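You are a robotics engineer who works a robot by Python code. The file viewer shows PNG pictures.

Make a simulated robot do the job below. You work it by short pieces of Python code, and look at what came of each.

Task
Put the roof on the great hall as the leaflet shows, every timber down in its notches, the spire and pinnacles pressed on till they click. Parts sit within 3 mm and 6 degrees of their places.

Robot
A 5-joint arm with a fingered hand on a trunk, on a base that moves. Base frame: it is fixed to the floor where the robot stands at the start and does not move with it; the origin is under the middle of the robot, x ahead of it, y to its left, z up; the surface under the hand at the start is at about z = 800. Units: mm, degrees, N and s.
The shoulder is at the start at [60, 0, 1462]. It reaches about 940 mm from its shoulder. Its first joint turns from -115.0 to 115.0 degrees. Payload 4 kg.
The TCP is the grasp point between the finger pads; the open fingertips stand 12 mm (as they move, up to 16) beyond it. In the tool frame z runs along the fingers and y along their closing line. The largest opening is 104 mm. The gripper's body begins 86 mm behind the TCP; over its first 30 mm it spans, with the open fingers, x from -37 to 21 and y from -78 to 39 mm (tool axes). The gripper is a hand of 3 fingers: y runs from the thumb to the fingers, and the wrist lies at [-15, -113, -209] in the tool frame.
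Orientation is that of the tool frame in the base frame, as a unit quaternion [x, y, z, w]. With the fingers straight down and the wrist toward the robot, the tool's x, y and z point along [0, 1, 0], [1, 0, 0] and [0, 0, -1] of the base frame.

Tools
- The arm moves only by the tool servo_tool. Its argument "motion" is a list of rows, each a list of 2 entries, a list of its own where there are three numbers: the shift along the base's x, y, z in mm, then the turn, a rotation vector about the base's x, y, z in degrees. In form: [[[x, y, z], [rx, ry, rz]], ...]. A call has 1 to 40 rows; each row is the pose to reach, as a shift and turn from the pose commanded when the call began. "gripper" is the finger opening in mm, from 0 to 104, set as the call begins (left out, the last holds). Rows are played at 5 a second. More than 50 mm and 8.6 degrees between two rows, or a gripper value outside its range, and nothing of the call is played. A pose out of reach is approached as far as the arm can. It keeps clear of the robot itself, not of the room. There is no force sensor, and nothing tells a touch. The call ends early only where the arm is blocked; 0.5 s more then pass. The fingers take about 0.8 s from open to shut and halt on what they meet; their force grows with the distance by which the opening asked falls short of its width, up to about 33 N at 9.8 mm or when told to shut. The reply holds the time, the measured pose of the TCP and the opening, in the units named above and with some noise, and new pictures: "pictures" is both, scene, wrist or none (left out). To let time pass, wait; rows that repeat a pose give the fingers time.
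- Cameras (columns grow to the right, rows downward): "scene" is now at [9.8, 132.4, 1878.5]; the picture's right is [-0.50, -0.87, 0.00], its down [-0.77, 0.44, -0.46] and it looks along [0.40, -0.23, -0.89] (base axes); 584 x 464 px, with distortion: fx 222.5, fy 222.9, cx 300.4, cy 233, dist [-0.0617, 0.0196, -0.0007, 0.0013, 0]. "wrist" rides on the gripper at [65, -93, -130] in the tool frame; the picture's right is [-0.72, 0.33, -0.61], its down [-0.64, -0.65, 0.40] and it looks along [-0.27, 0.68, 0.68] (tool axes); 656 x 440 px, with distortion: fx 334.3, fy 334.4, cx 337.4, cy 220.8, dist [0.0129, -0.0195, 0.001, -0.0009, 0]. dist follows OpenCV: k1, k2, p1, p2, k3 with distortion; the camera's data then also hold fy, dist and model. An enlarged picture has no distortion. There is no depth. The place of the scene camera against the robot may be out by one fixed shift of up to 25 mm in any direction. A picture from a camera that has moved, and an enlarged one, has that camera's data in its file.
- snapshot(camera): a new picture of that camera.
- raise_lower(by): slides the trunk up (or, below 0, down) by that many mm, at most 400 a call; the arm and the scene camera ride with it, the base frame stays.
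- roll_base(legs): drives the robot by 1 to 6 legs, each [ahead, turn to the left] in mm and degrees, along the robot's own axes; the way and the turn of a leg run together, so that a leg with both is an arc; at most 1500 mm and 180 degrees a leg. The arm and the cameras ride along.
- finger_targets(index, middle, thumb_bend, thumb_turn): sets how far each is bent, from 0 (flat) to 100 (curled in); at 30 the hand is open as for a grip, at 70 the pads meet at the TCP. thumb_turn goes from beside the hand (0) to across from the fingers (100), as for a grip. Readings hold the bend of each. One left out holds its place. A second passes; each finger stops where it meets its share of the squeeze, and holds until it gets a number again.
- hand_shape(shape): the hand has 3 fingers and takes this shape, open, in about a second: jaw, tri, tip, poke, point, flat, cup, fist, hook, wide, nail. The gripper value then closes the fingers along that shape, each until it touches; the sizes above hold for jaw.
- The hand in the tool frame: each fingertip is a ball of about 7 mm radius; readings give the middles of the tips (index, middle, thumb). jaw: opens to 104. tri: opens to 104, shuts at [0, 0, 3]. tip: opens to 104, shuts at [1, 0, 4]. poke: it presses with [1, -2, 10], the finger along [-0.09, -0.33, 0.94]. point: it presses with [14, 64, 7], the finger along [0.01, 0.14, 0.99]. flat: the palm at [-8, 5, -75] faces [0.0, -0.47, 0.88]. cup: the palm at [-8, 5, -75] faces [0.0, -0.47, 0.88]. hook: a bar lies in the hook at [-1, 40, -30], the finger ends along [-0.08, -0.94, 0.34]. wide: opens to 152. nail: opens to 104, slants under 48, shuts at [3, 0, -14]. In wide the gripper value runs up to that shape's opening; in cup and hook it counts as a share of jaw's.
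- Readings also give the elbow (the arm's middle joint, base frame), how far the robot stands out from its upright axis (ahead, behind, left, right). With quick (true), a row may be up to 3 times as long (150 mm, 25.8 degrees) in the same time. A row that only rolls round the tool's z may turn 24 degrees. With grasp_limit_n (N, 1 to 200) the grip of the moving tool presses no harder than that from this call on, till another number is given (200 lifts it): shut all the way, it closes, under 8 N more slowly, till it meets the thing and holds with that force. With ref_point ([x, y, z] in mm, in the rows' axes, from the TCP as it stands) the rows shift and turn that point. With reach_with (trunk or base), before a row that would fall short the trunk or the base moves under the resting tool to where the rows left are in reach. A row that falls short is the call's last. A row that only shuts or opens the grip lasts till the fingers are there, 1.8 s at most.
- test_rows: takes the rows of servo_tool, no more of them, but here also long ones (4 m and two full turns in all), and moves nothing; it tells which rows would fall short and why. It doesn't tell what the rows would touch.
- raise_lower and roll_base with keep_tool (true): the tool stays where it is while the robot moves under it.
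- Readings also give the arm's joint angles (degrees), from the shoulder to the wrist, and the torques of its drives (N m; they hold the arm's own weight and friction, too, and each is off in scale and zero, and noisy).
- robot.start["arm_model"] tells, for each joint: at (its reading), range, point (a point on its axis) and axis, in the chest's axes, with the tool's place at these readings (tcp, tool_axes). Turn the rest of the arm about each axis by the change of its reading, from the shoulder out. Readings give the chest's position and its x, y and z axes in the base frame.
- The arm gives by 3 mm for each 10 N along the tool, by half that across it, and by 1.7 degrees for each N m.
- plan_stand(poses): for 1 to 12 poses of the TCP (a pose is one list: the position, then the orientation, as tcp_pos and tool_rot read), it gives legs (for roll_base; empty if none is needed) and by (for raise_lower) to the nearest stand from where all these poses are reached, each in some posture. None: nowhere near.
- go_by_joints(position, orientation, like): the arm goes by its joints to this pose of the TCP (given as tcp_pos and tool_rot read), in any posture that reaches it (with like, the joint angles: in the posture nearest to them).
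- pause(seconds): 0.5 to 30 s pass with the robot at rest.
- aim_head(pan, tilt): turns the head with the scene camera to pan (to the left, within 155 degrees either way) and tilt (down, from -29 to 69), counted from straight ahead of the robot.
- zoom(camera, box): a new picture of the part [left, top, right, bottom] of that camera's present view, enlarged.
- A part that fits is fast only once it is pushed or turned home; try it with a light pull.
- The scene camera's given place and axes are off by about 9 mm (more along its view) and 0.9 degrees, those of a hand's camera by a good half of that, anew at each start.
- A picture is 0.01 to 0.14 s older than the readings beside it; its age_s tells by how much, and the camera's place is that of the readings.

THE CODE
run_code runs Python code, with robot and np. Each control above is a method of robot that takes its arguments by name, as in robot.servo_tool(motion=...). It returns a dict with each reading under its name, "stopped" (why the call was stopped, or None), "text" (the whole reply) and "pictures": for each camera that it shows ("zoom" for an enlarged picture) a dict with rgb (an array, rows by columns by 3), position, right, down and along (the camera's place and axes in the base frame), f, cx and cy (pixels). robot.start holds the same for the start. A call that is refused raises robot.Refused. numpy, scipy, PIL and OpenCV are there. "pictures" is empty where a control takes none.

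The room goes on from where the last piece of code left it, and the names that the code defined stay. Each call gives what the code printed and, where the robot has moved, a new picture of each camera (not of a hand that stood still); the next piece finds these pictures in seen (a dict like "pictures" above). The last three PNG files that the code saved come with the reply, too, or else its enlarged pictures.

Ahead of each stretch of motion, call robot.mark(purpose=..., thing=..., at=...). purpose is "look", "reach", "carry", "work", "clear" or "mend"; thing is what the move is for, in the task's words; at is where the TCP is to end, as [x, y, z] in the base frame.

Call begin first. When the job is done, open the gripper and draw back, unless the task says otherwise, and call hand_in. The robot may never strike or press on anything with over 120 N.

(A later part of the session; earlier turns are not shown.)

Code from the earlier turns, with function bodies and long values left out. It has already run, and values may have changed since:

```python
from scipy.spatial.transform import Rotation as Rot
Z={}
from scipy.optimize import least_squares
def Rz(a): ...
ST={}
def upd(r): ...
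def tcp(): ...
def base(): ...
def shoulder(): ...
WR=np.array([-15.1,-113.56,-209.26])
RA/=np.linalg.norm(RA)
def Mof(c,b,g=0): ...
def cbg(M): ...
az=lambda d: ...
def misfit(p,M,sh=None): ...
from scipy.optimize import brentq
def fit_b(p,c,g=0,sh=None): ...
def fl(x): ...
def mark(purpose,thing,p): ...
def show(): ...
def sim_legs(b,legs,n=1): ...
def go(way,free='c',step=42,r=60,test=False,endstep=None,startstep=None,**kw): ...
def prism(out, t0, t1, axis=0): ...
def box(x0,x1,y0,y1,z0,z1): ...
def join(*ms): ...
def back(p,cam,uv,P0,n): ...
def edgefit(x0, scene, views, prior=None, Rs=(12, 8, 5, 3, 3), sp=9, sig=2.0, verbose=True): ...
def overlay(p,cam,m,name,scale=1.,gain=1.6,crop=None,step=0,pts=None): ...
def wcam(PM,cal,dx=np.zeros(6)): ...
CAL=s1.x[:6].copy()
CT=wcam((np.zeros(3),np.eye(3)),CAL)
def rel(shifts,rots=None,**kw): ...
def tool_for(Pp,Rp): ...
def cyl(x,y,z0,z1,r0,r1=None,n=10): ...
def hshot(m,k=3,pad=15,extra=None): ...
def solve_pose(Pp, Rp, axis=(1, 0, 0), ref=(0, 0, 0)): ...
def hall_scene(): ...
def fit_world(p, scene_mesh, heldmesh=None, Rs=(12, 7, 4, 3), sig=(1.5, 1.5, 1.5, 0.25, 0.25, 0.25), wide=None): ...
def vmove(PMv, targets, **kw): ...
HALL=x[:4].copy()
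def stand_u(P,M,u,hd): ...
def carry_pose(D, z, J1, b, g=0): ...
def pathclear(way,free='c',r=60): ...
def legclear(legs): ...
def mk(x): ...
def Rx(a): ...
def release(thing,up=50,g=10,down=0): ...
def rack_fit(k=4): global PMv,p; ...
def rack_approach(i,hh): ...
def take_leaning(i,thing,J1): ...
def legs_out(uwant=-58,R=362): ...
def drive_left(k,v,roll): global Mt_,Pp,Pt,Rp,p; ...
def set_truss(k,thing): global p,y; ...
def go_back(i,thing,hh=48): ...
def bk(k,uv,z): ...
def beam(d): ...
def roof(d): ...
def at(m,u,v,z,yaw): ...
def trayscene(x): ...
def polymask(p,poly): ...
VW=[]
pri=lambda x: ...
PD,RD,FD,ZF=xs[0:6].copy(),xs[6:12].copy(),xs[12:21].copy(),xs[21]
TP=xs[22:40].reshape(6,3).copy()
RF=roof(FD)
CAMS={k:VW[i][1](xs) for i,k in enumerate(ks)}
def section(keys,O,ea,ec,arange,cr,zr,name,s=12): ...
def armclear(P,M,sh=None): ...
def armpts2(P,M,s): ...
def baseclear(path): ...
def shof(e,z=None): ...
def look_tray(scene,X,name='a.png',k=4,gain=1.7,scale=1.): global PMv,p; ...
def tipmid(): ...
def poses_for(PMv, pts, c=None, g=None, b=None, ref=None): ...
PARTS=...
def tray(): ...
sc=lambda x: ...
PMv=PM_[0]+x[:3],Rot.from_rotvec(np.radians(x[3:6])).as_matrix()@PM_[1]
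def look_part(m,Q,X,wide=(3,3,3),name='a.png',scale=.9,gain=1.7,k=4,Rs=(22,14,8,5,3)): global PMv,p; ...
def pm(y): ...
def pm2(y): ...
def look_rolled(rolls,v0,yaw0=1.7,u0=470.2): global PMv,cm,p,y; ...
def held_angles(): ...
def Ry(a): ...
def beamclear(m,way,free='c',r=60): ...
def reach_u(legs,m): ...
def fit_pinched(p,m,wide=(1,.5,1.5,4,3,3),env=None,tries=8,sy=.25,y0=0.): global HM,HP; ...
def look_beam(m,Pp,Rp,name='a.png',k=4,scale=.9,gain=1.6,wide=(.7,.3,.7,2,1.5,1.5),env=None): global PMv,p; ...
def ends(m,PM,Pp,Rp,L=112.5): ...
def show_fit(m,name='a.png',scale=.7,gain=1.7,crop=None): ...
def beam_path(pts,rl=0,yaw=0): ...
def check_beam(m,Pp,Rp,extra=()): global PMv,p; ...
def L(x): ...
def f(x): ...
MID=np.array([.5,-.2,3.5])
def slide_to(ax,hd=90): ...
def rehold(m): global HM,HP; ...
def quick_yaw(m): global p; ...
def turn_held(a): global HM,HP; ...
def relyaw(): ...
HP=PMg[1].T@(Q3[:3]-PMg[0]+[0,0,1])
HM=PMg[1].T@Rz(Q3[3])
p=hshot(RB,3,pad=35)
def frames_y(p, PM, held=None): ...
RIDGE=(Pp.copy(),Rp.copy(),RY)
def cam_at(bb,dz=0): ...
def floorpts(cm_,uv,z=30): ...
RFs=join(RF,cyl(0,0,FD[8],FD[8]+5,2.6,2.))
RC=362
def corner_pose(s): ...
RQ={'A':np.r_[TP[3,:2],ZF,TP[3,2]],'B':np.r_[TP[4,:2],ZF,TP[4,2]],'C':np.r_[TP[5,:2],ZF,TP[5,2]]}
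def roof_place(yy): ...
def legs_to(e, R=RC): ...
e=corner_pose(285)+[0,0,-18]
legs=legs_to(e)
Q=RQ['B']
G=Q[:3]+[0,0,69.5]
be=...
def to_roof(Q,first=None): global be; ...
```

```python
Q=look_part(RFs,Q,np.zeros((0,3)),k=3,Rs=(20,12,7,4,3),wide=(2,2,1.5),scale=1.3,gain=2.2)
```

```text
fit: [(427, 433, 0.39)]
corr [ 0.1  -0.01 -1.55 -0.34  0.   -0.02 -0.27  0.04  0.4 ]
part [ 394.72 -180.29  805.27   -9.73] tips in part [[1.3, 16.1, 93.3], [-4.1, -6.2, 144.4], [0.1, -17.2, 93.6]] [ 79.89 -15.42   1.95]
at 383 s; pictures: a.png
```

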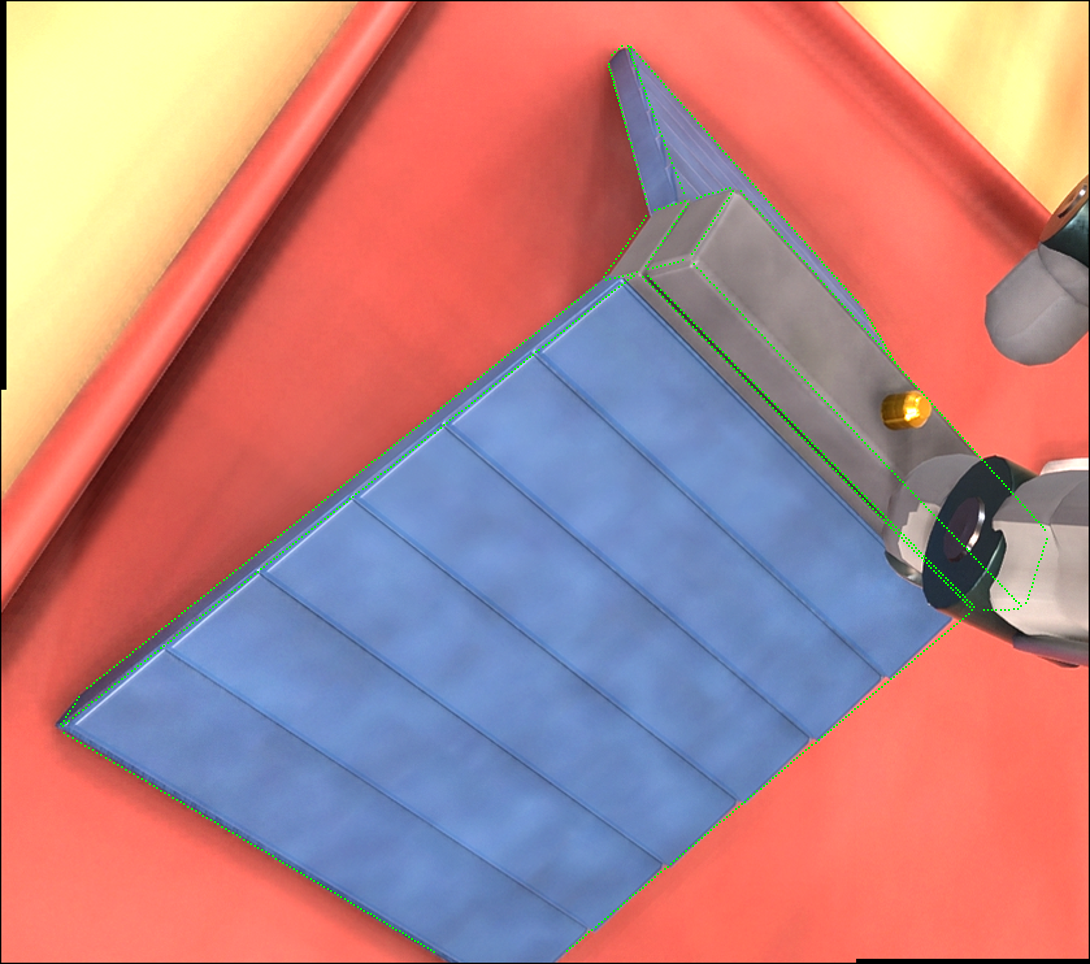

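```python
def roof2(d):
    Lh,se,ze,si,cw,zc0,zs,zc1,zc2,s0,ds,zt=d;m=roof(d[:9]);V=[];E=[]
    for sg in(1,-1):
        for i in range(5):
            s=s0+i*ds;V+=[[-Lh+2,sg*s,zt-s],[Lh-2,sg*s,zt-s]];E.append((len(V)-2,len(V)-1))
    return join(m,(np.array(V),E,[]))
cmB=wcam(PMv,CAL);pB=p;print(back(p,cmB,np.array([[700,499],[600,590],[550,650],[480,725],[400,805]])/1.3,Q[:3]+[0,0,71],Rz(Q[3])@[0,-.7071,.7071]).__sub__(Q[:3])@Rz(Q[3]))
views=[(pB,lambda x:wcam(PMv,CAL,x[12:18])),(VW[0][0],lambda x:CAMS['w1']),(Z['w9'],lambda x:CAMS['w9']),(VW[3][0],lambda x:CAMS['w3'])]
d0=np.r_[FD,16.8,10.1,71.2];d0[6]=63;d0[1]=67.3;d0[2]=2.8;d0[3]=64
def sc(x):
    m=roof2(x[:12]);return [at(m,*Q)]+[join(*[at(m,*q) for q in(RQ['A'],RQ['B'],RQ['C'])])]*3
x0=np.r_[d0,np.zeros(6)];x,sd=edgefit(x0,sc,views,prior=lambda x:(x-x0)/np.r_[[1]*12,1,1,1,.3,.3,.3],Rs=(6,4,3,3),sp=7);print(x,sd)
overlay(pB,views[0][1](x),sc(x)[0],'a.png',1.3,gain=2.2);overlay(VW[0][0],CAMS['w1'],sc(x)[1],'b.png',2.2,gain=2.2,crop=(500,690,1120,1200))
```

```text
[[ -7.2  -17.37  53.63]
 [ -6.1  -30.12  40.88]
 [ -3.77 -37.51  33.49]
 [ -1.62 -47.17  23.83]
 [  0.11 -57.71  13.29]]
fit: [(865, 876, 0.52), (1504, 1532, 0.43), (1148, 1151, 0.34), (637, 660, 0.5)]
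[39.41 67.05  3.52 63.5   6.54 57.1  61.96 66.08 74.91 16.85 10.03 70.05  0.53  0.6  -0.84  0.09  0.08  0.24] [0.03 0.05 0.08 0.11 0.03 0.14 0.07 0.06 0.05 0.04 0.01 0.09 0.1  0.08 0.13 0.05 0.08 0.06]
at 383 s; pictures: a.png, b.png
```

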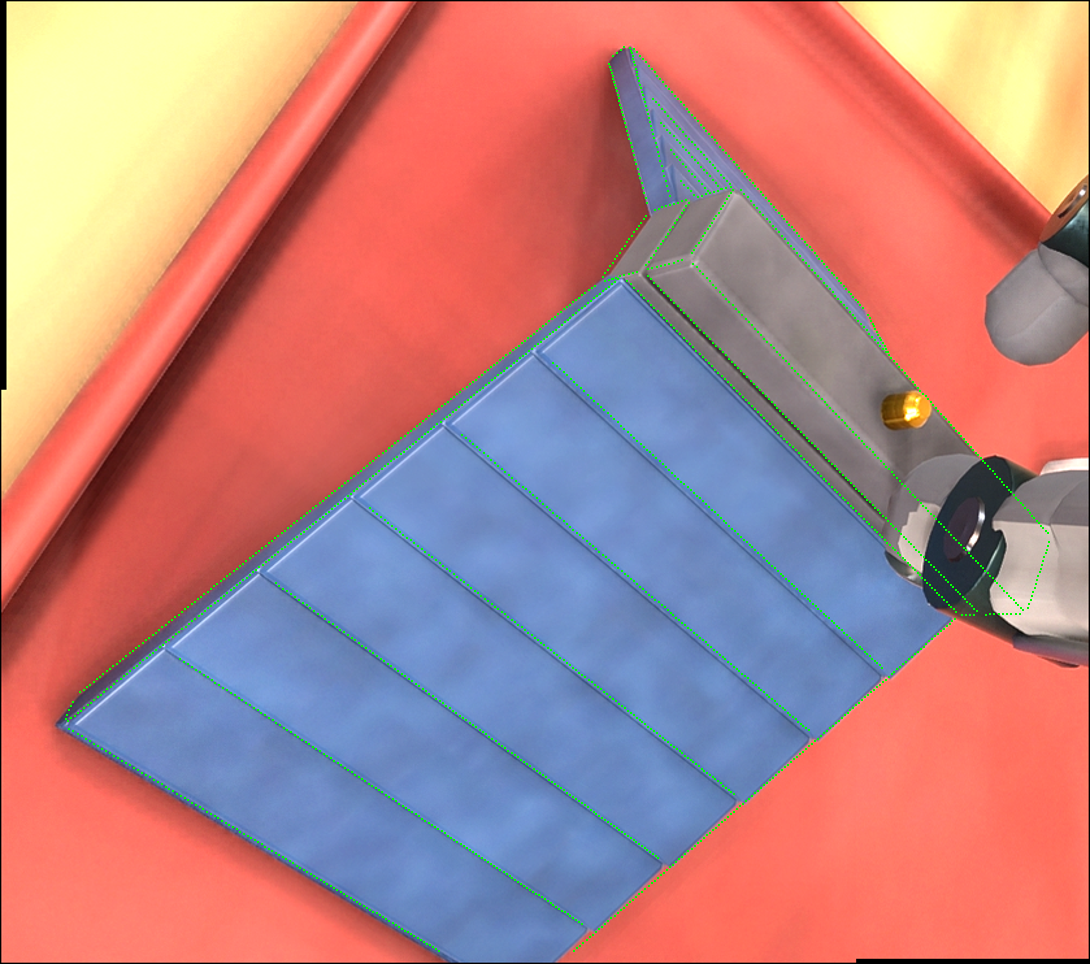

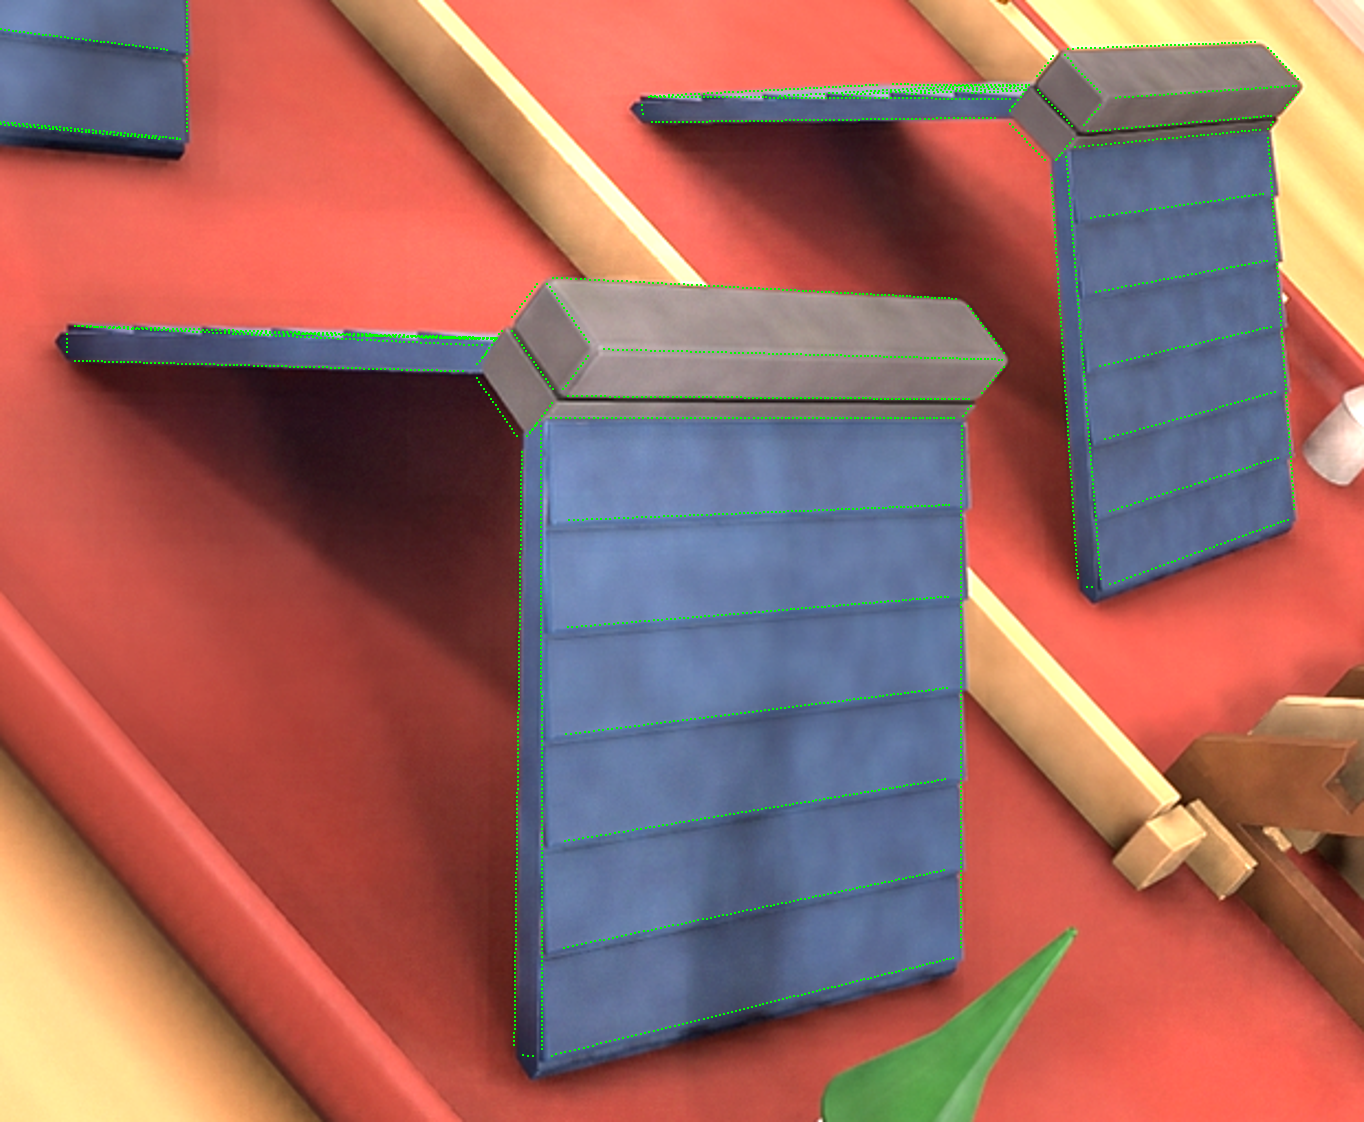

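```python
def roof2(d):
    Lh,se,ze,si,cw,zc0,zs,zc1,zc2,s0,ds,zt,zi,zu=d
    m=join(prism([[si,zi],[se,ze],[cw,zs],[cw,zu]],-Lh,Lh),prism([[-si,zi],[-cw,zu],[-cw,zs],[-se,ze]],-Lh,Lh),box(-Lh,Lh,-cw,cw,zc0,zc1),box(-Lh+.2,Lh-.2,-cw+.1,cw-.1,zc1,zc2));V=[];E=[]
    for sg in(1,-1):
        for i in range(5):
            s=s0+i*ds;V+=[[-Lh+2,sg*s,zt-s+.4],[Lh-2,sg*s,zt-s+.4]];E.append((len(V)-2,len(V)-1))
    return join(m,(np.array(V),E,[]))
def sc(x):
    m=roof2(x[:14]);return [at(m,*Q)]+[join(*[at(m,*(q+[x[20+3*i],x[21+3*i],0,x[22+3*i]])) for i,q in enumerate((RQ['A'],RQ['B'],RQ['C']))])]*3
views[0]=(pB,lambda x:wcam(PMv,CAL,x[14:20]))
x0=np.r_[39.3,68,1.7,65.7,6.5,57.2,62.5,66,74.9,16.9,10.03,70,-.5,57.6,np.zeros(15)]
x,sd=edgefit(x0,sc,views,prior=lambda x:(x-x0)/np.r_[[.7]*14,1,1,1,.3,.3,.3,[.5]*9],Rs=(4,3,3),sp=7);print(x)
overlay(pB,views[0][1](x),sc(x)[0],'a.png',1.3,gain=2.2);overlay(VW[0][0],CAMS['w1'],sc(x)[1],'b.png',2.2,gain=2.2,crop=(500,690,1120,1200))
```

```text
fit: [(870, 875, 0.36), (1539, 1546, 0.34), (1154, 1157, 0.34), (639, 665, 0.39)]
[39.59 68.05  2.02 64.65  6.68 58.31 62.09 66.17 74.91 16.88 10.01 69.62 -1.   56.94 -0.04  0.16  0.   -0.04  0.23  0.28  0.05  0.07 -0.1   0.08 -0.15  0.01
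  0.2  -0.09 -0.04]
at 383 s; pictures: a.png, b.png
```

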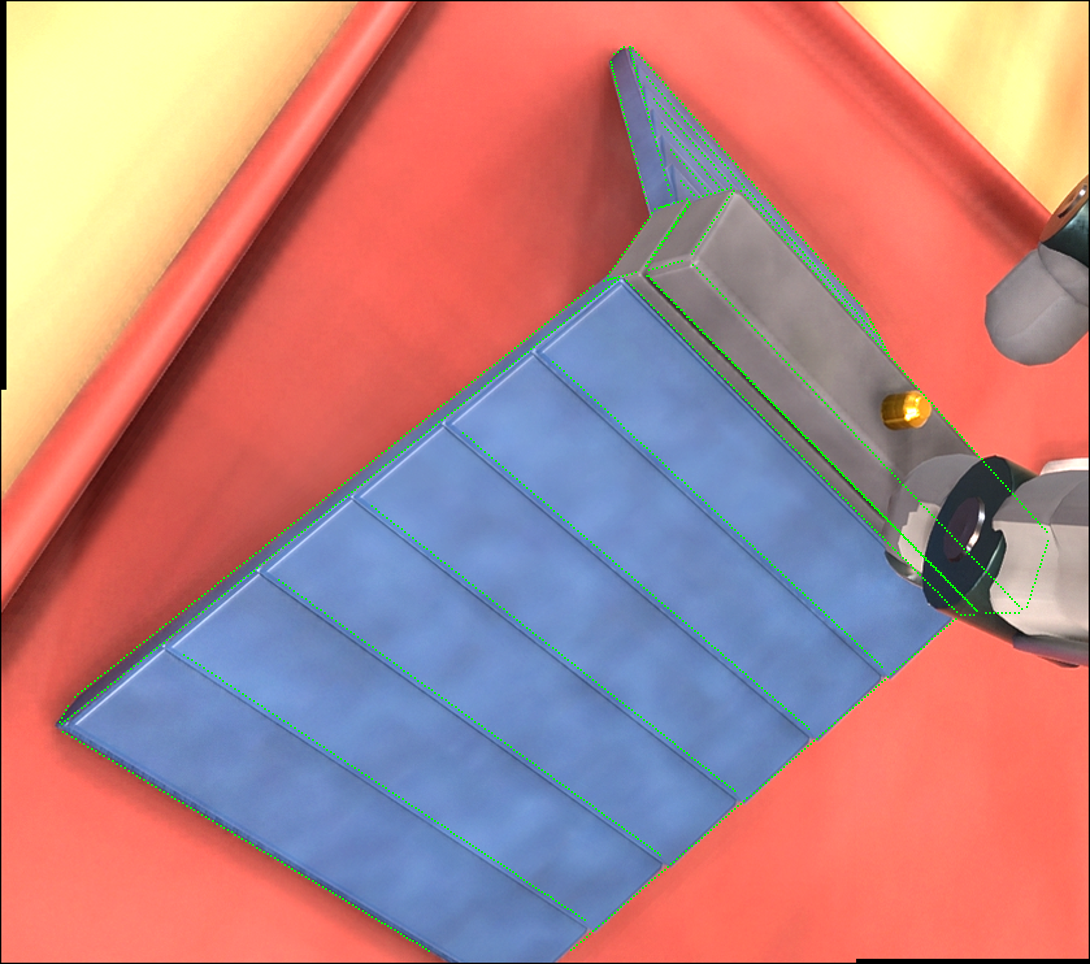

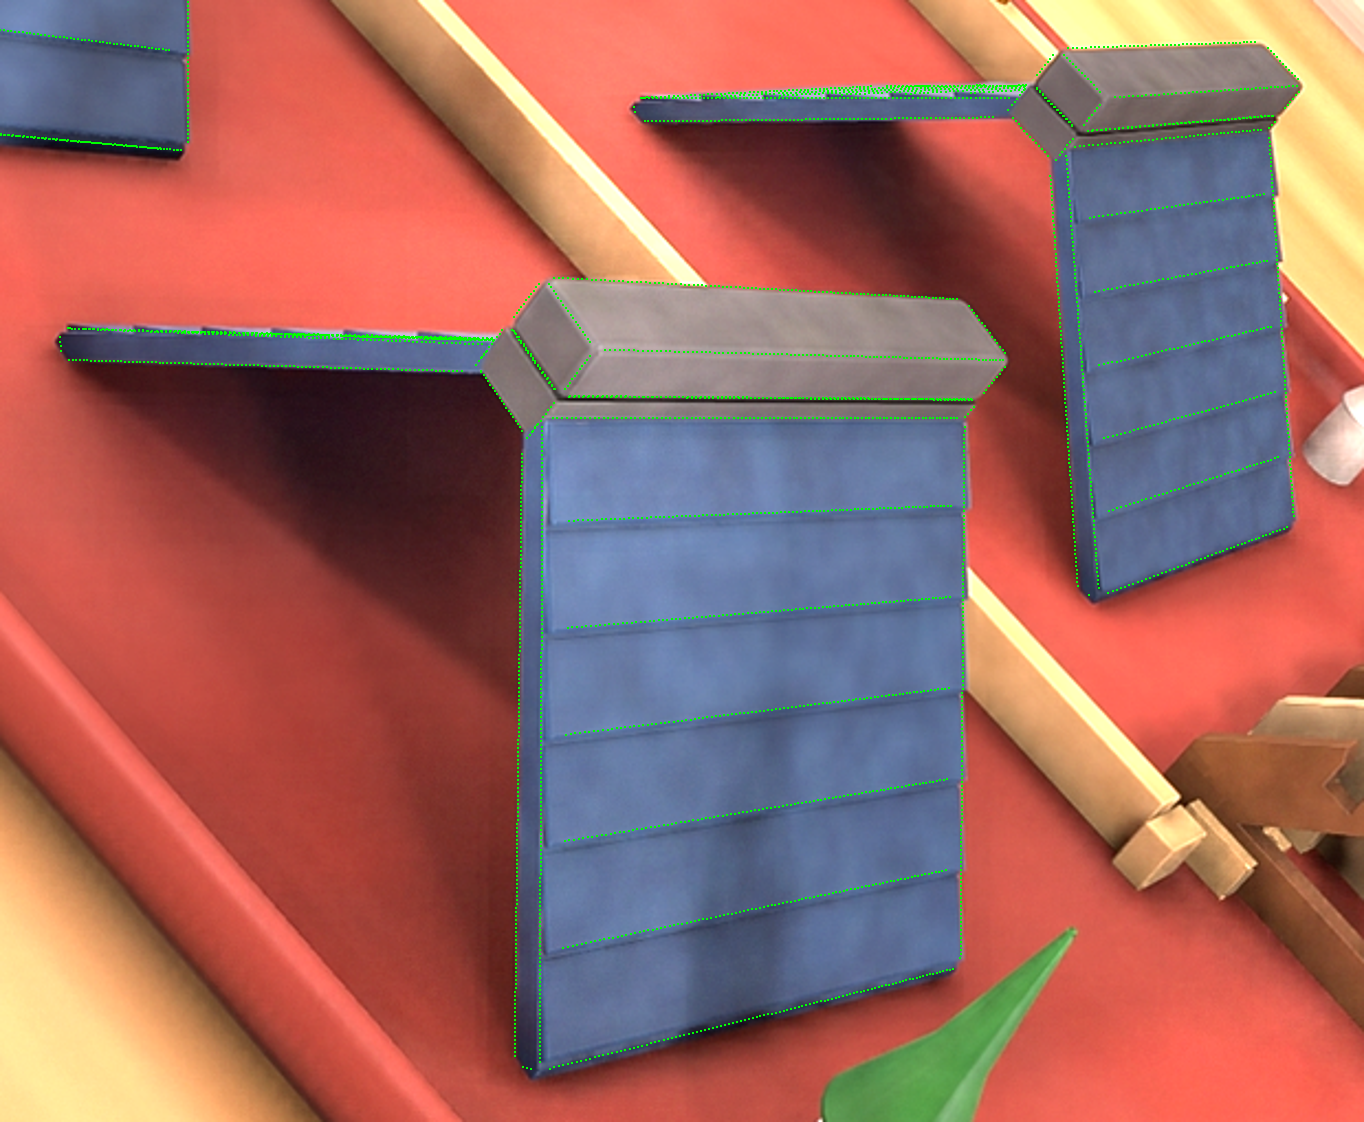

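```python
FD2=x[:14].copy();FD[5]=58.2;RF=roof2(FD2);RFs=join(RF,cyl(0,0,74.9,79.9,2.6,2.))
for k in 'AC': PARTS[k]=at(RF,*RQ[k])
PMv=PMv[0]+x[14:17],Rot.from_rotvec(np.radians(x[17:20])).as_matrix()@PMv[1]
def pick_roof(Q,m,thing,Pp):
    global HP,HM,p
    tm=tipmid();T9=poses_for(PMv,[Q[:3]+[0,0,h] for h in (88,80,73,69.8,69.2)],c=Q[3]+90,ref=tm);r=vmove(PMv,T9);print(ST['joint torques'])
    PMg=T9[-1];HP=PMg[1].T@(Q[:3]-PMg[0]);HM=PMg[1].T@Rz(Q[3]+180)
    mark('carry',thing,Pp+[0,0,72.5]);d=(shoulder()-PMg[0])*[1,1,0];d/=np.linalg.norm(d)
    r=rel([[0,0,0]]*3+[d*a+[0,0,h] for a,h in ((0,2),(0,8),(0,22),(1,45),(3,72),(6,96),(9,110))],gripper=0,grasp_limit_n=8);print(ST['fingertips'],ST['joint torques'])
    p=hshot(m,3,pad=25);fit_pinched(p,m,wide=(1,.3,1.5,3,3,5));overlay(p,CT,(m[0]@HM.T+HP,*m[1:]),'a.png',1.2,gain=2);print(held_angles(),relyaw())
Pp,Rp=roof_place(0);pick_roof(Q,RFs,'middle roof piece',Pp)
```

```text
t 384.5 tcp [ 392.34 -180.62  881.  ] cbg [ 79.93 -15.14   2.39] misfit 0.18 gap 18.3 base [  44.14 -923.28  117.1 ] sh [  19.14 -869.83 1209.7 ] J [55.6, 77.7, 0.0, 46.0, 0.0, 14.5, -23.3]
[1.09, -19.72, -0.09, -6.92, -0.04, -0.51, -0.17]
t 387.6 tcp [ 388.68 -188.38  989.3 ] cbg [ 80.05 -15.25   2.4 ] misfit 0.21 gap 8.7 base [  44.14 -923.28  117.1 ] sh [  19.21 -869.71 1209.69] J [55.6, 62.8, 0.0, 56.6, 0.0, 18.7, -23.3]
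[[1.6, 9.7, 4.7], [-9.2, -1.6, -59.1], [-0.7, -14.6, 2.6]] [1.35, -19.52, -0.05, -8.07, -0.02, -0.51, -0.18]
in hand: q 0.63 change [ 0.72  0.5  -1.12  1.67 -0.21  1.37] sd [0.06 0.05 0.09 0.05 0.08 0.06] HP [19.41 -7.25 71.16] tips [[0.3, -12.7, 69.7], [7.3, 2.4, 133.3], [-0.8, 11.8, 70.8]]
[171.42  -0.26   1.15] 1.3714223246688846
at 388 s; pictures: scene, wrist, a.png
```

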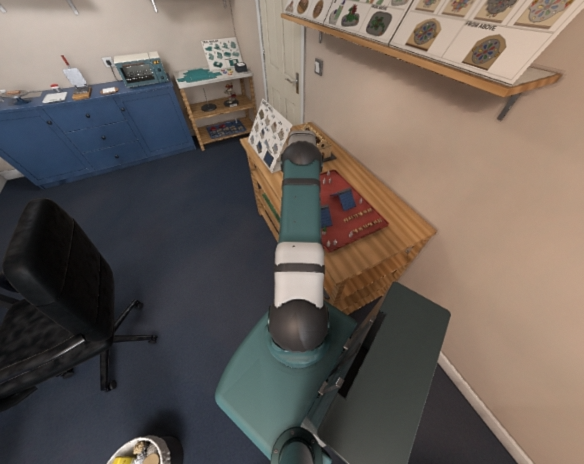

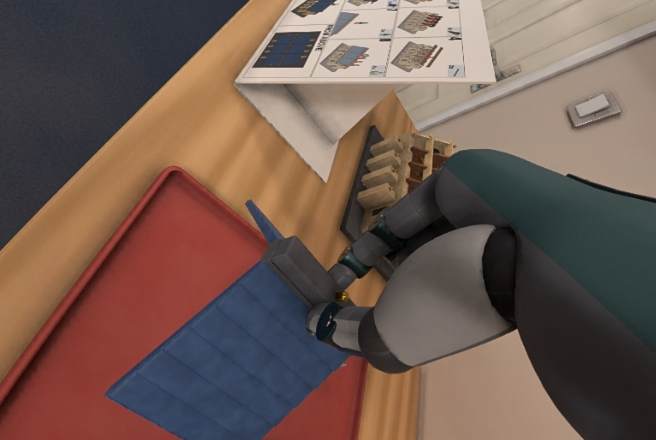

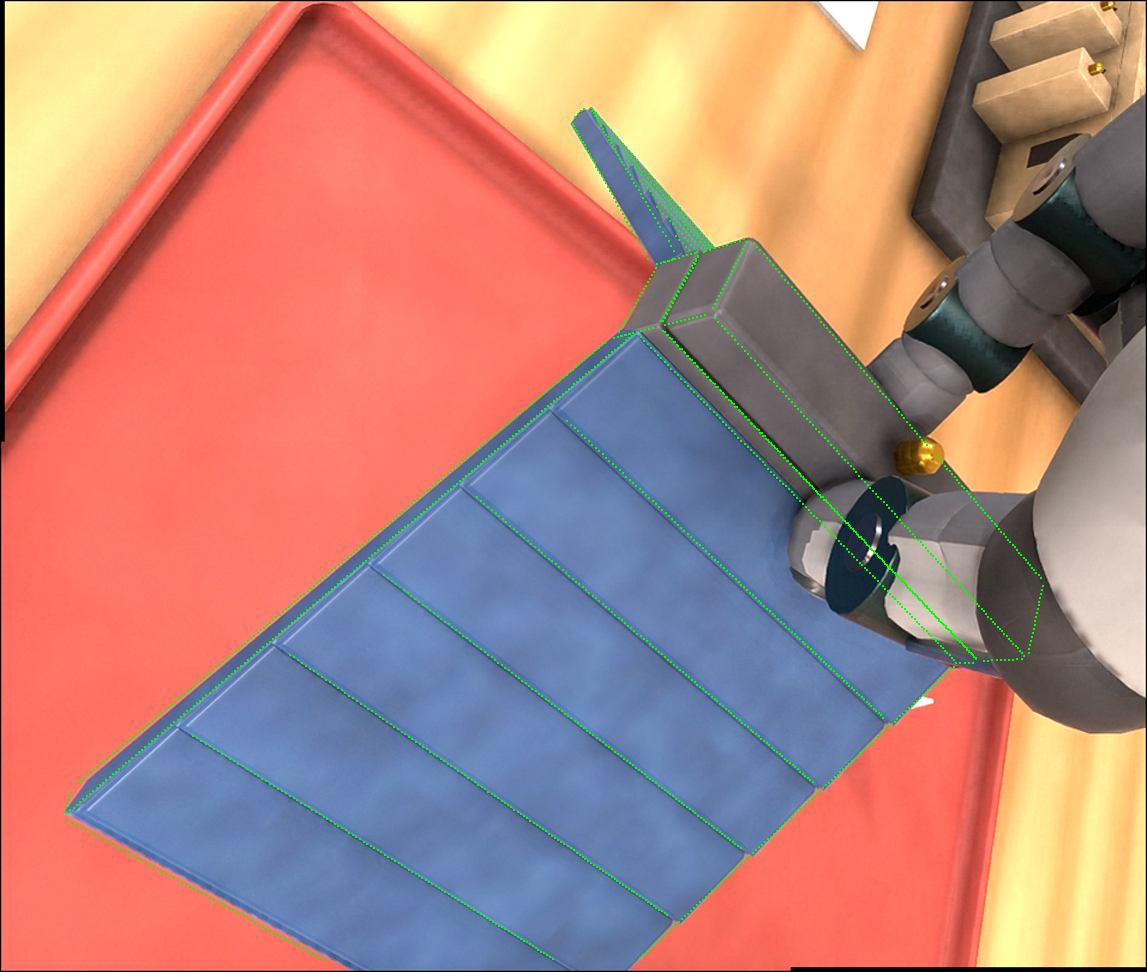

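```python
FD2[[1,2,12]]=[67.5,2.3,-.4];RF=roof2(FD2);RFs=join(RF,cyl(0,0,74.9,79.9,2.6,2.))
def legs_front(ax,hd=90,R=RC):
    # forward round the right corner and along the front to the stand ax
    b=base();pre=[]
    if b[0]>320: pre=[[(b[0]-305)/abs(np.cos(np.radians(b[2]))),180-b[2]]]
    def L(x): return pre+[[x[0],x[1]],[x[2],x[3]],[x[4],x[5]]]
    def f(x):
        S_=sim_legs(b,L(x));cl=baseclear(sim_legs(b,L(x),8))
        return np.r_[(S_[-1,:2]-ax)*3,(S_[-1,2]-hd)*6,(S_[-2,0]-(305-R)+6)*1,(S_[-2,1]+600)*.1,np.minimum(cl[2:]-30,0)*2,(x[0]-x[2])*.05]
    n=max((-672-b[1])*.6+50,120);x=least_squares(f,[n,(90-(180 if pre else b[2]))/2,n,(90-(180 if pre else b[2]))/2,ax[1]+600,0]).x;return [fl(l) for l in L(x)]
def roof_stand(Pp,Rp):
    Pt,Mt_=tool_for(Pp,Rp);A=az(Mt_@RA);hd=min(90,A+108);ax,D=stand_u(Pt,Mt_,-56,hd);return Pt,Mt_,ax,hd,D,hd-A
def carry_roof(m,Pp,Rp,mid=None):
    Pt,Mt_,ax,hd,D,J1=roof_stand(Pp,Rp);c_,b_,g_=cbg(Mt_);print(Pt,cbg(Mt_),ax,hd,D,J1)
    Pc,Mc=carry_pose(D-12,1048,J1,b_,g_);P,M=tcp();Pm,Mm=carry_pose(D-10,1040,(J1+ST['joint angles'][0])/2,b_,g_);way=[[*Pm,*cbg(Mm)],[*Pc,*cbg(Mc)]]
    if abs(J1-ST['joint angles'][0])<20: way=way[1:]
    cl=pathclear(way,r=150);print(Pc,cl)
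    if min(cl)<25 or go(way,r=150,step=44) is None: return
    legs=legs_front(ax,hd);bc=baseclear(sim_legs(base(),legs,8));print(legs,sim_legs(base(),legs)[-1],bc.round(0),legclear(legs),reach_u(legs,m))
    if bc[1:].min()>24 and min(legclear(legs))>25 and reach_u(legs,m)<850:
        r=upd(robot.roll_base(legs=legs));show();return r
r=carry_roof(RFs,Pp,Rp)
p=hshot(RFs,3,pad=25);fit_pinched(p,RFs,wide=(1,.3,1.5,3,3,5));overlay(p,CT,(RFs[0]@HM.T+HP,*RFs[1:]),'a.png',1.,gain=2);print(held_angles(),relyaw(),solve_pose(Pp,Rp,axis=(0,1,0),ref=(0,0,0))[2])
```

```text
[677.1  187.13 958.62] [ -3.92 -15.49   3.55] [-56.   423.42] 85.87652417549437 653.9823545725627 108.0
[ 784.09 -747.06 1048.  ] [265 137]
t 391.8 tcp [ 785.17 -746.21 1047.2 ] cbg [ 27.31 -15.58   3.64] misfit -0.13 gap 8.7 base [  44.14 -923.28  117.1 ] sh [  19.37 -869.56 1209.69] J [108.0, 56.9, 0.0, 58.5, 0.0, 21.4, -23.1]
[[70.29, 9.747], [210.427, -33.651], [1093.019, -7.221]] [-56.14 423.42  85.97] [25. 23. 30. 39. 48. 36. 29. 29. 37. 39. 40. 41. 42. 42. 43. 43. 44. 46. 52. 55. 56. 52. 47. 39. 30.] [116 137] 861.3062229101547
in hand: q 0.77 change [ 0.14 -0.07 -0.04 -0.19 -1.11 -1.88] sd [0.06 0.05 0.08 0.05 0.08 0.06] HP [20.91 -6.25 70.84] tips [[0.5, -11.9, 69.7], [8.2, 3.3, 133.2], [0.2, 12.0, 70.4]]
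Traceback (most recent call last):
  File "code164", line 23, in <module>
    p=hshot(RFs,3,pad=25);fit_pinched(p,RFs,wide=(1,.3,1.5,3,3,5));overlay(p,CT,(RFs[0]@HM.T+HP,*RFs[1:]),'a.png',1.,gain=2);print(held_angles(),relyaw(),solve_pose(Pp,Rp,axis=(0,1,0),ref=(0,0,0))[2])
                                                                                                                                                          ~~~~~~~~~~^^^^^^^^^^^^^^^^^^^^^^^^^^^^^^^^
  File "code39", line 7, in solve_pose
    a=brentq(lambda a:misfit(*f(a)),-25,25);return (*f(a),a)
ValueError: f(a) and f(b) must have different signs
at 392 s; pictures: scene, wrist, a.png
```

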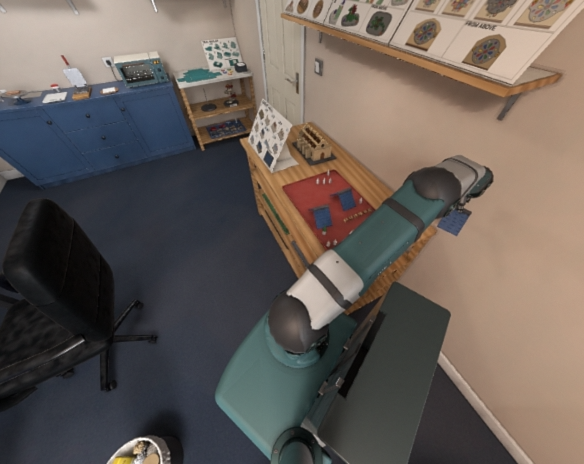

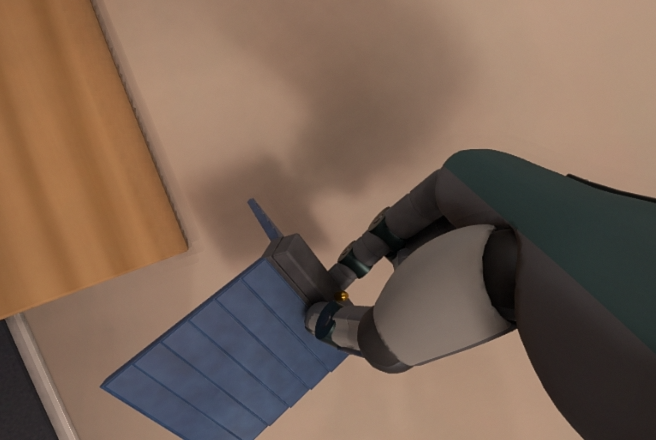

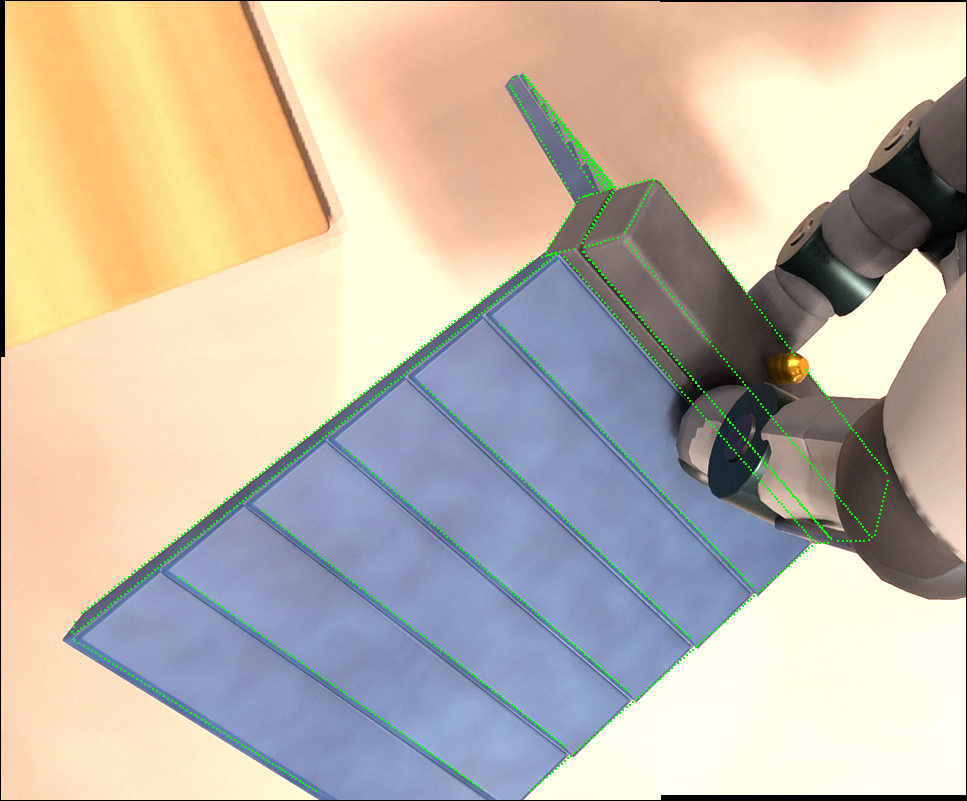

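```python
Pt,Mt_,ax,hd,D,J1=roof_stand(Pp,Rp);legs=legs_front(ax,hd);bc=baseclear(sim_legs(base(),legs,8));print(cbg(Mt_),ax,hd,D,legs,bc.round(0),legclear(legs))
b=base();P,M=tcp();X=(RFs[0]@HM.T+HP)@M.T+P-np.r_[b[:2],0];print([round((X@Rz(q[2]-b[2]).T)[:,0].max()+q[0]) for q in sim_legs(b,legs,6)])
r=upd(robot.roll_base(legs=legs));show()
p=hshot(RFs,3,pad=25);fit_pinched(p,RFs,wide=(1,.3,1.5,3,3,5));overlay(p,CT,(RFs[0]@HM.T+HP,*RFs[1:]),'a.png',1.,gain=2);print(held_angles(),relyaw(),solve_pose(Pp+[0,0,58],Rp,axis=(0,1,0),ref=(0,0,58))[2])
```

```text
[ -1.97 -16.6    3.36] [-56.   414.41] 86.56407802288008 649.9446530157846 [[70.369, 9.75], [213.408, -34.304], [1080.657, -5.935]] [25. 23. 30. 39. 48. 36. 29. 29. 37. 39. 40. 41. 42. 42. 43. 43. 43. 45. 50. 53. 52. 49. 45. 38. 30.] [118 137]
[861, 851, 839, 826, 813, 799, 783, 790, 792, 789, 781, 769, 751, 741, 734, 731, 732, 735, 741]
t 399.5 tcp [ 674.34  197.91 1048.1 ] cbg [ -3.32 -15.56   3.59] misfit 0.06 gap 8.6 base [-49.41 424.02  86.6 ] sh [ -45.35  483.38 1211.58] J [108.1, 57.1, 0.0, 58.2, 0.0, 21.5, -23.1]
in hand: q 0.77 change [-0.3  -0.13 -0.08  0.57  0.61  1.47] sd [0.06 0.05 0.08 0.05 0.07 0.05] HP [19.91 -6.88 71.18] tips [[0.5, -11.8, 69.9], [8.0, 3.7, 133.3], [0.8, 12.1, 70.4]]
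[87.62 -0.43  0.34] 0.9440829623186144 0.1816537935926004
at 400 s; pictures: scene, wrist, a.png
```

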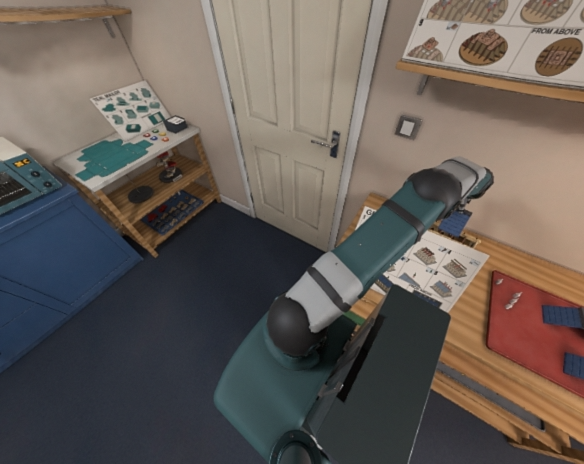

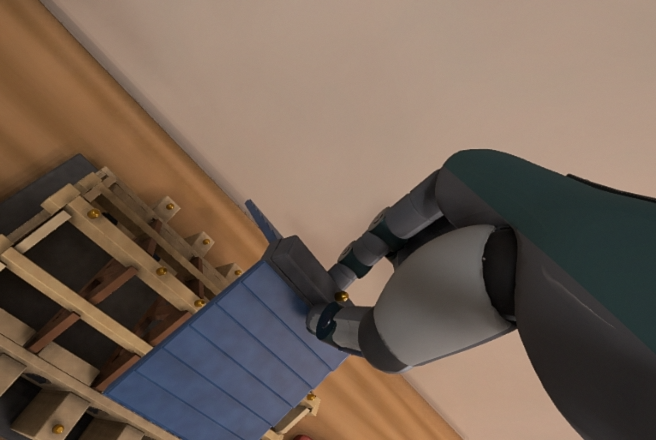

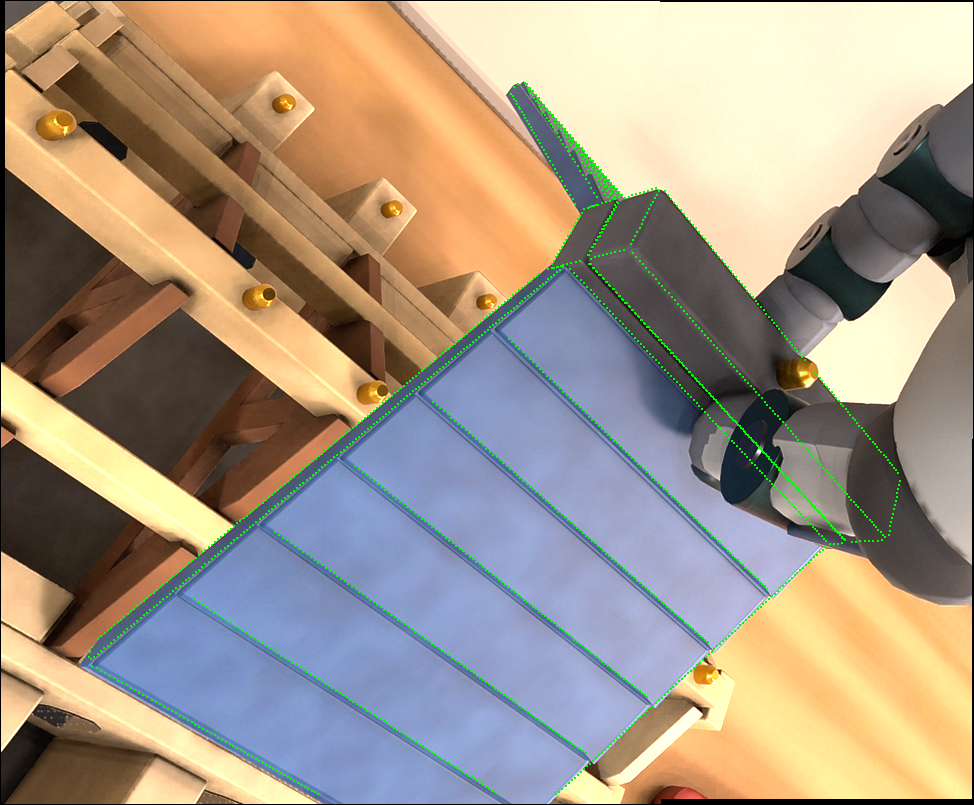

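```python
REF=np.array([0,0,58.2])
def roof_pose(x,yy,z,rl=0,yaw=0):
    return solve_pose(Pp+Rp@(REF+[x,yy,z]),Rp@Rz(yaw)@Rx(rl),axis=(0,1,0),ref=REF)
def look_roof(m,name='a.png',wide=(.6,.3,.8,1.5,1.5,2),k=4,scale=.8):
    global p,PMv
    p=hshot(m,k,pad=15,extra=np.array([Pp+Rp@[a,b_,c_] for a,b_,c_ in((125,0,60),(125,-35,30),(90,60,0))]));fit_pinched(p,m,wide=wide);PMv=fit_world(p,hall_scene(),m)
    o=lambda X:((PMv[0]+PMv[1]@(HP+HM@X)-Pp)@Rp-X).round(2).tolist();R=Rp.T@PMv[1]@HM
    print('cap - place',o(REF),'sockets',o(REF+[24,0,0]),o(REF-[24,0,0]),'turn',np.degrees(Rot.from_matrix(R).as_rotvec()).round(2));show_fit(m,name,scale,1.8);return np.array(o(REF))
Pp,Rp=roof_place(0)
Pt,Mt_,a=roof_pose(0,0,13);print(Pt,cbg(Mt_),a)
r=go([[*(Pt+[0,0,40]),*cbg(Mt_)],[*Pt,*cbg(Mt_)]],r=25,step=32,endstep=8);d=look_roof(RFs)
```

```text
[676.24 187.42 971.76] [ -3.47 -16.17   3.94] 0.18169462069050443
t 401.5 tcp [676.44 187.7  972.5 ] cbg [ -3.35 -16.08   3.93] misfit 0.15 gap 8.8 base [-49.5  423.58  86.5 ] sh [ -45.37  482.52 1210.71] J [108.6, 65.0, 0.0, 56.2, 0.0, 15.3, -23.7]
in hand: q 0.76 change [ 0.31 -0.17 -0.17 -0.5  -0.29 -1.66] sd [0.04 0.03 0.05 0.03 0.05 0.03] HP [20.61 -6.25 71.2 ] tips [[0.6, -11.8, 70.0], [7.9, 3.4, 133.5], [0.1, 12.1, 70.7]]
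fit: [(1786, 1827, 0.74)]
tool corr [ 0.78 -1.17 -1.66  0.24  0.17  0.04] sd [0.03 0.02 0.03 0.02 0.02 0.01]
cap - place [-0.03, -0.99, 11.52] sockets [-0.04, -1.64, 11.67] [-0.02, -0.33, 11.37] turn [-0.24 -0.36 -1.56]
at 401 s; pictures: scene, wrist, a.png
```

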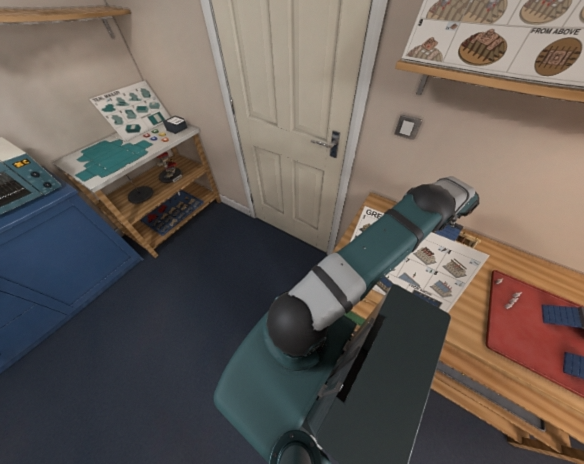

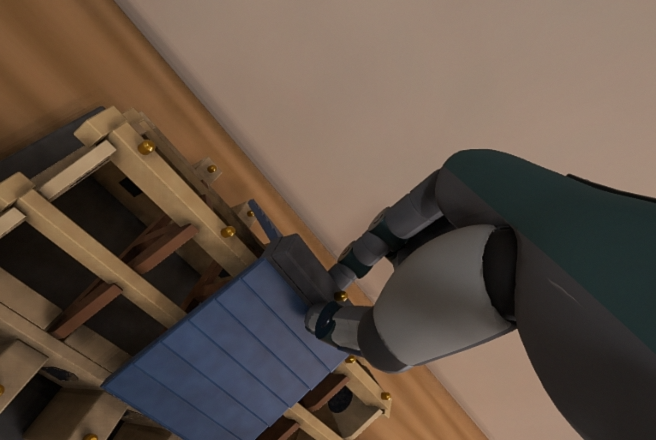

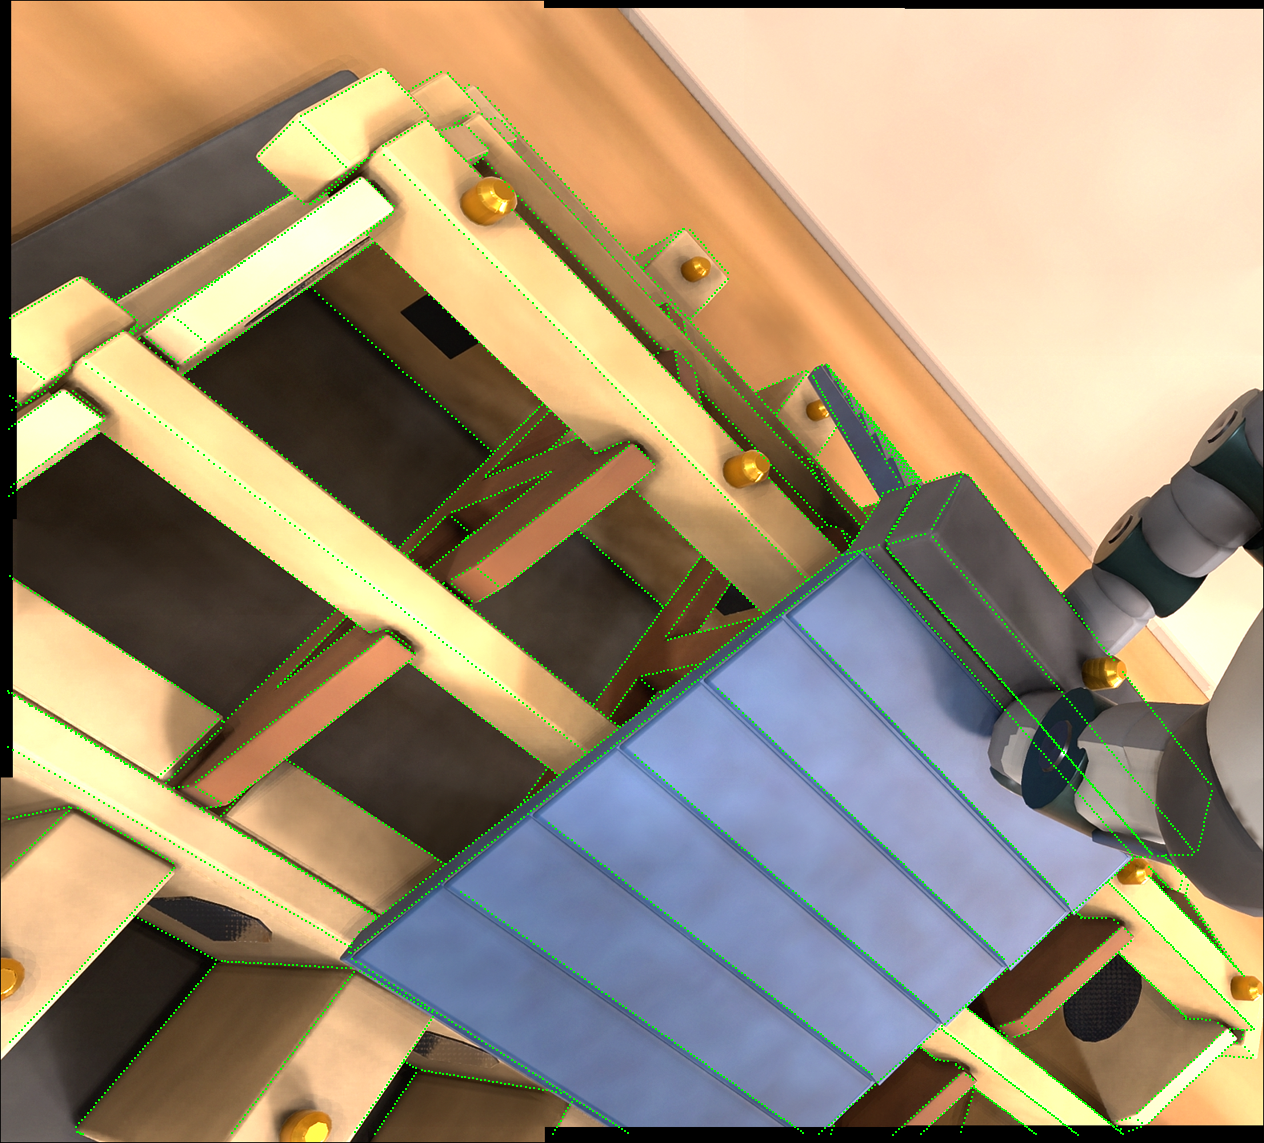

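```python
def lower_roof(x=0,hs=(9,6.5,4.5,2.5,.5,-1)):
    T_=[roof_pose(x*(h>5.5),0,h) for h in hs];print('pitch %.2f'%T_[-1][2]);r=vmove(PMv,[t[:2] for t in T_]);print(ST['joint torques'])
print(ST['joint torques']);lower_roof();d=look_roof(RFs)
```

```text
[1.08, -19.5, -0.12, -7.98, -0.03, -0.54, -0.15]
pitch 1.21
t 402.7 tcp [675.84 187.63 961.1 ] cbg [ -1.78 -17.7    3.87] misfit -0.13 gap 8.8 base [-49.5  423.58  86.5 ] sh [ -45.5   482.59 1210.81] J [108.5, 65.7, 0.0, 57.0, 0.0, 13.2, -25.8]
[0.98, -18.38, -0.11, -6.82, -0.02, -0.48, -0.17]
in hand: q 0.76 change [ 0.01 -0.16  0.04  0.37 -1.14  0.03] sd [0.04 0.03 0.05 0.03 0.05 0.03] HP [21.95 -6.69 70.74] tips [[0.5, -11.8, 70.0], [9.1, 3.8, 133.2], [0.1, 12.1, 70.6]]
fit: [(1737, 1807, 0.76)]
tool corr [ 0.05 -0.26 -0.43  0.3   0.11  0.08] sd [0.03 0.02 0.03 0.02 0.02 0.01]
cap - place [0.63, -0.35, 1.09] sockets [0.63, -0.29, 1.07] [0.63, -0.4, 1.11] turn [0.05 0.05 0.13]
at 403 s; pictures: scene, wrist, a.png
```

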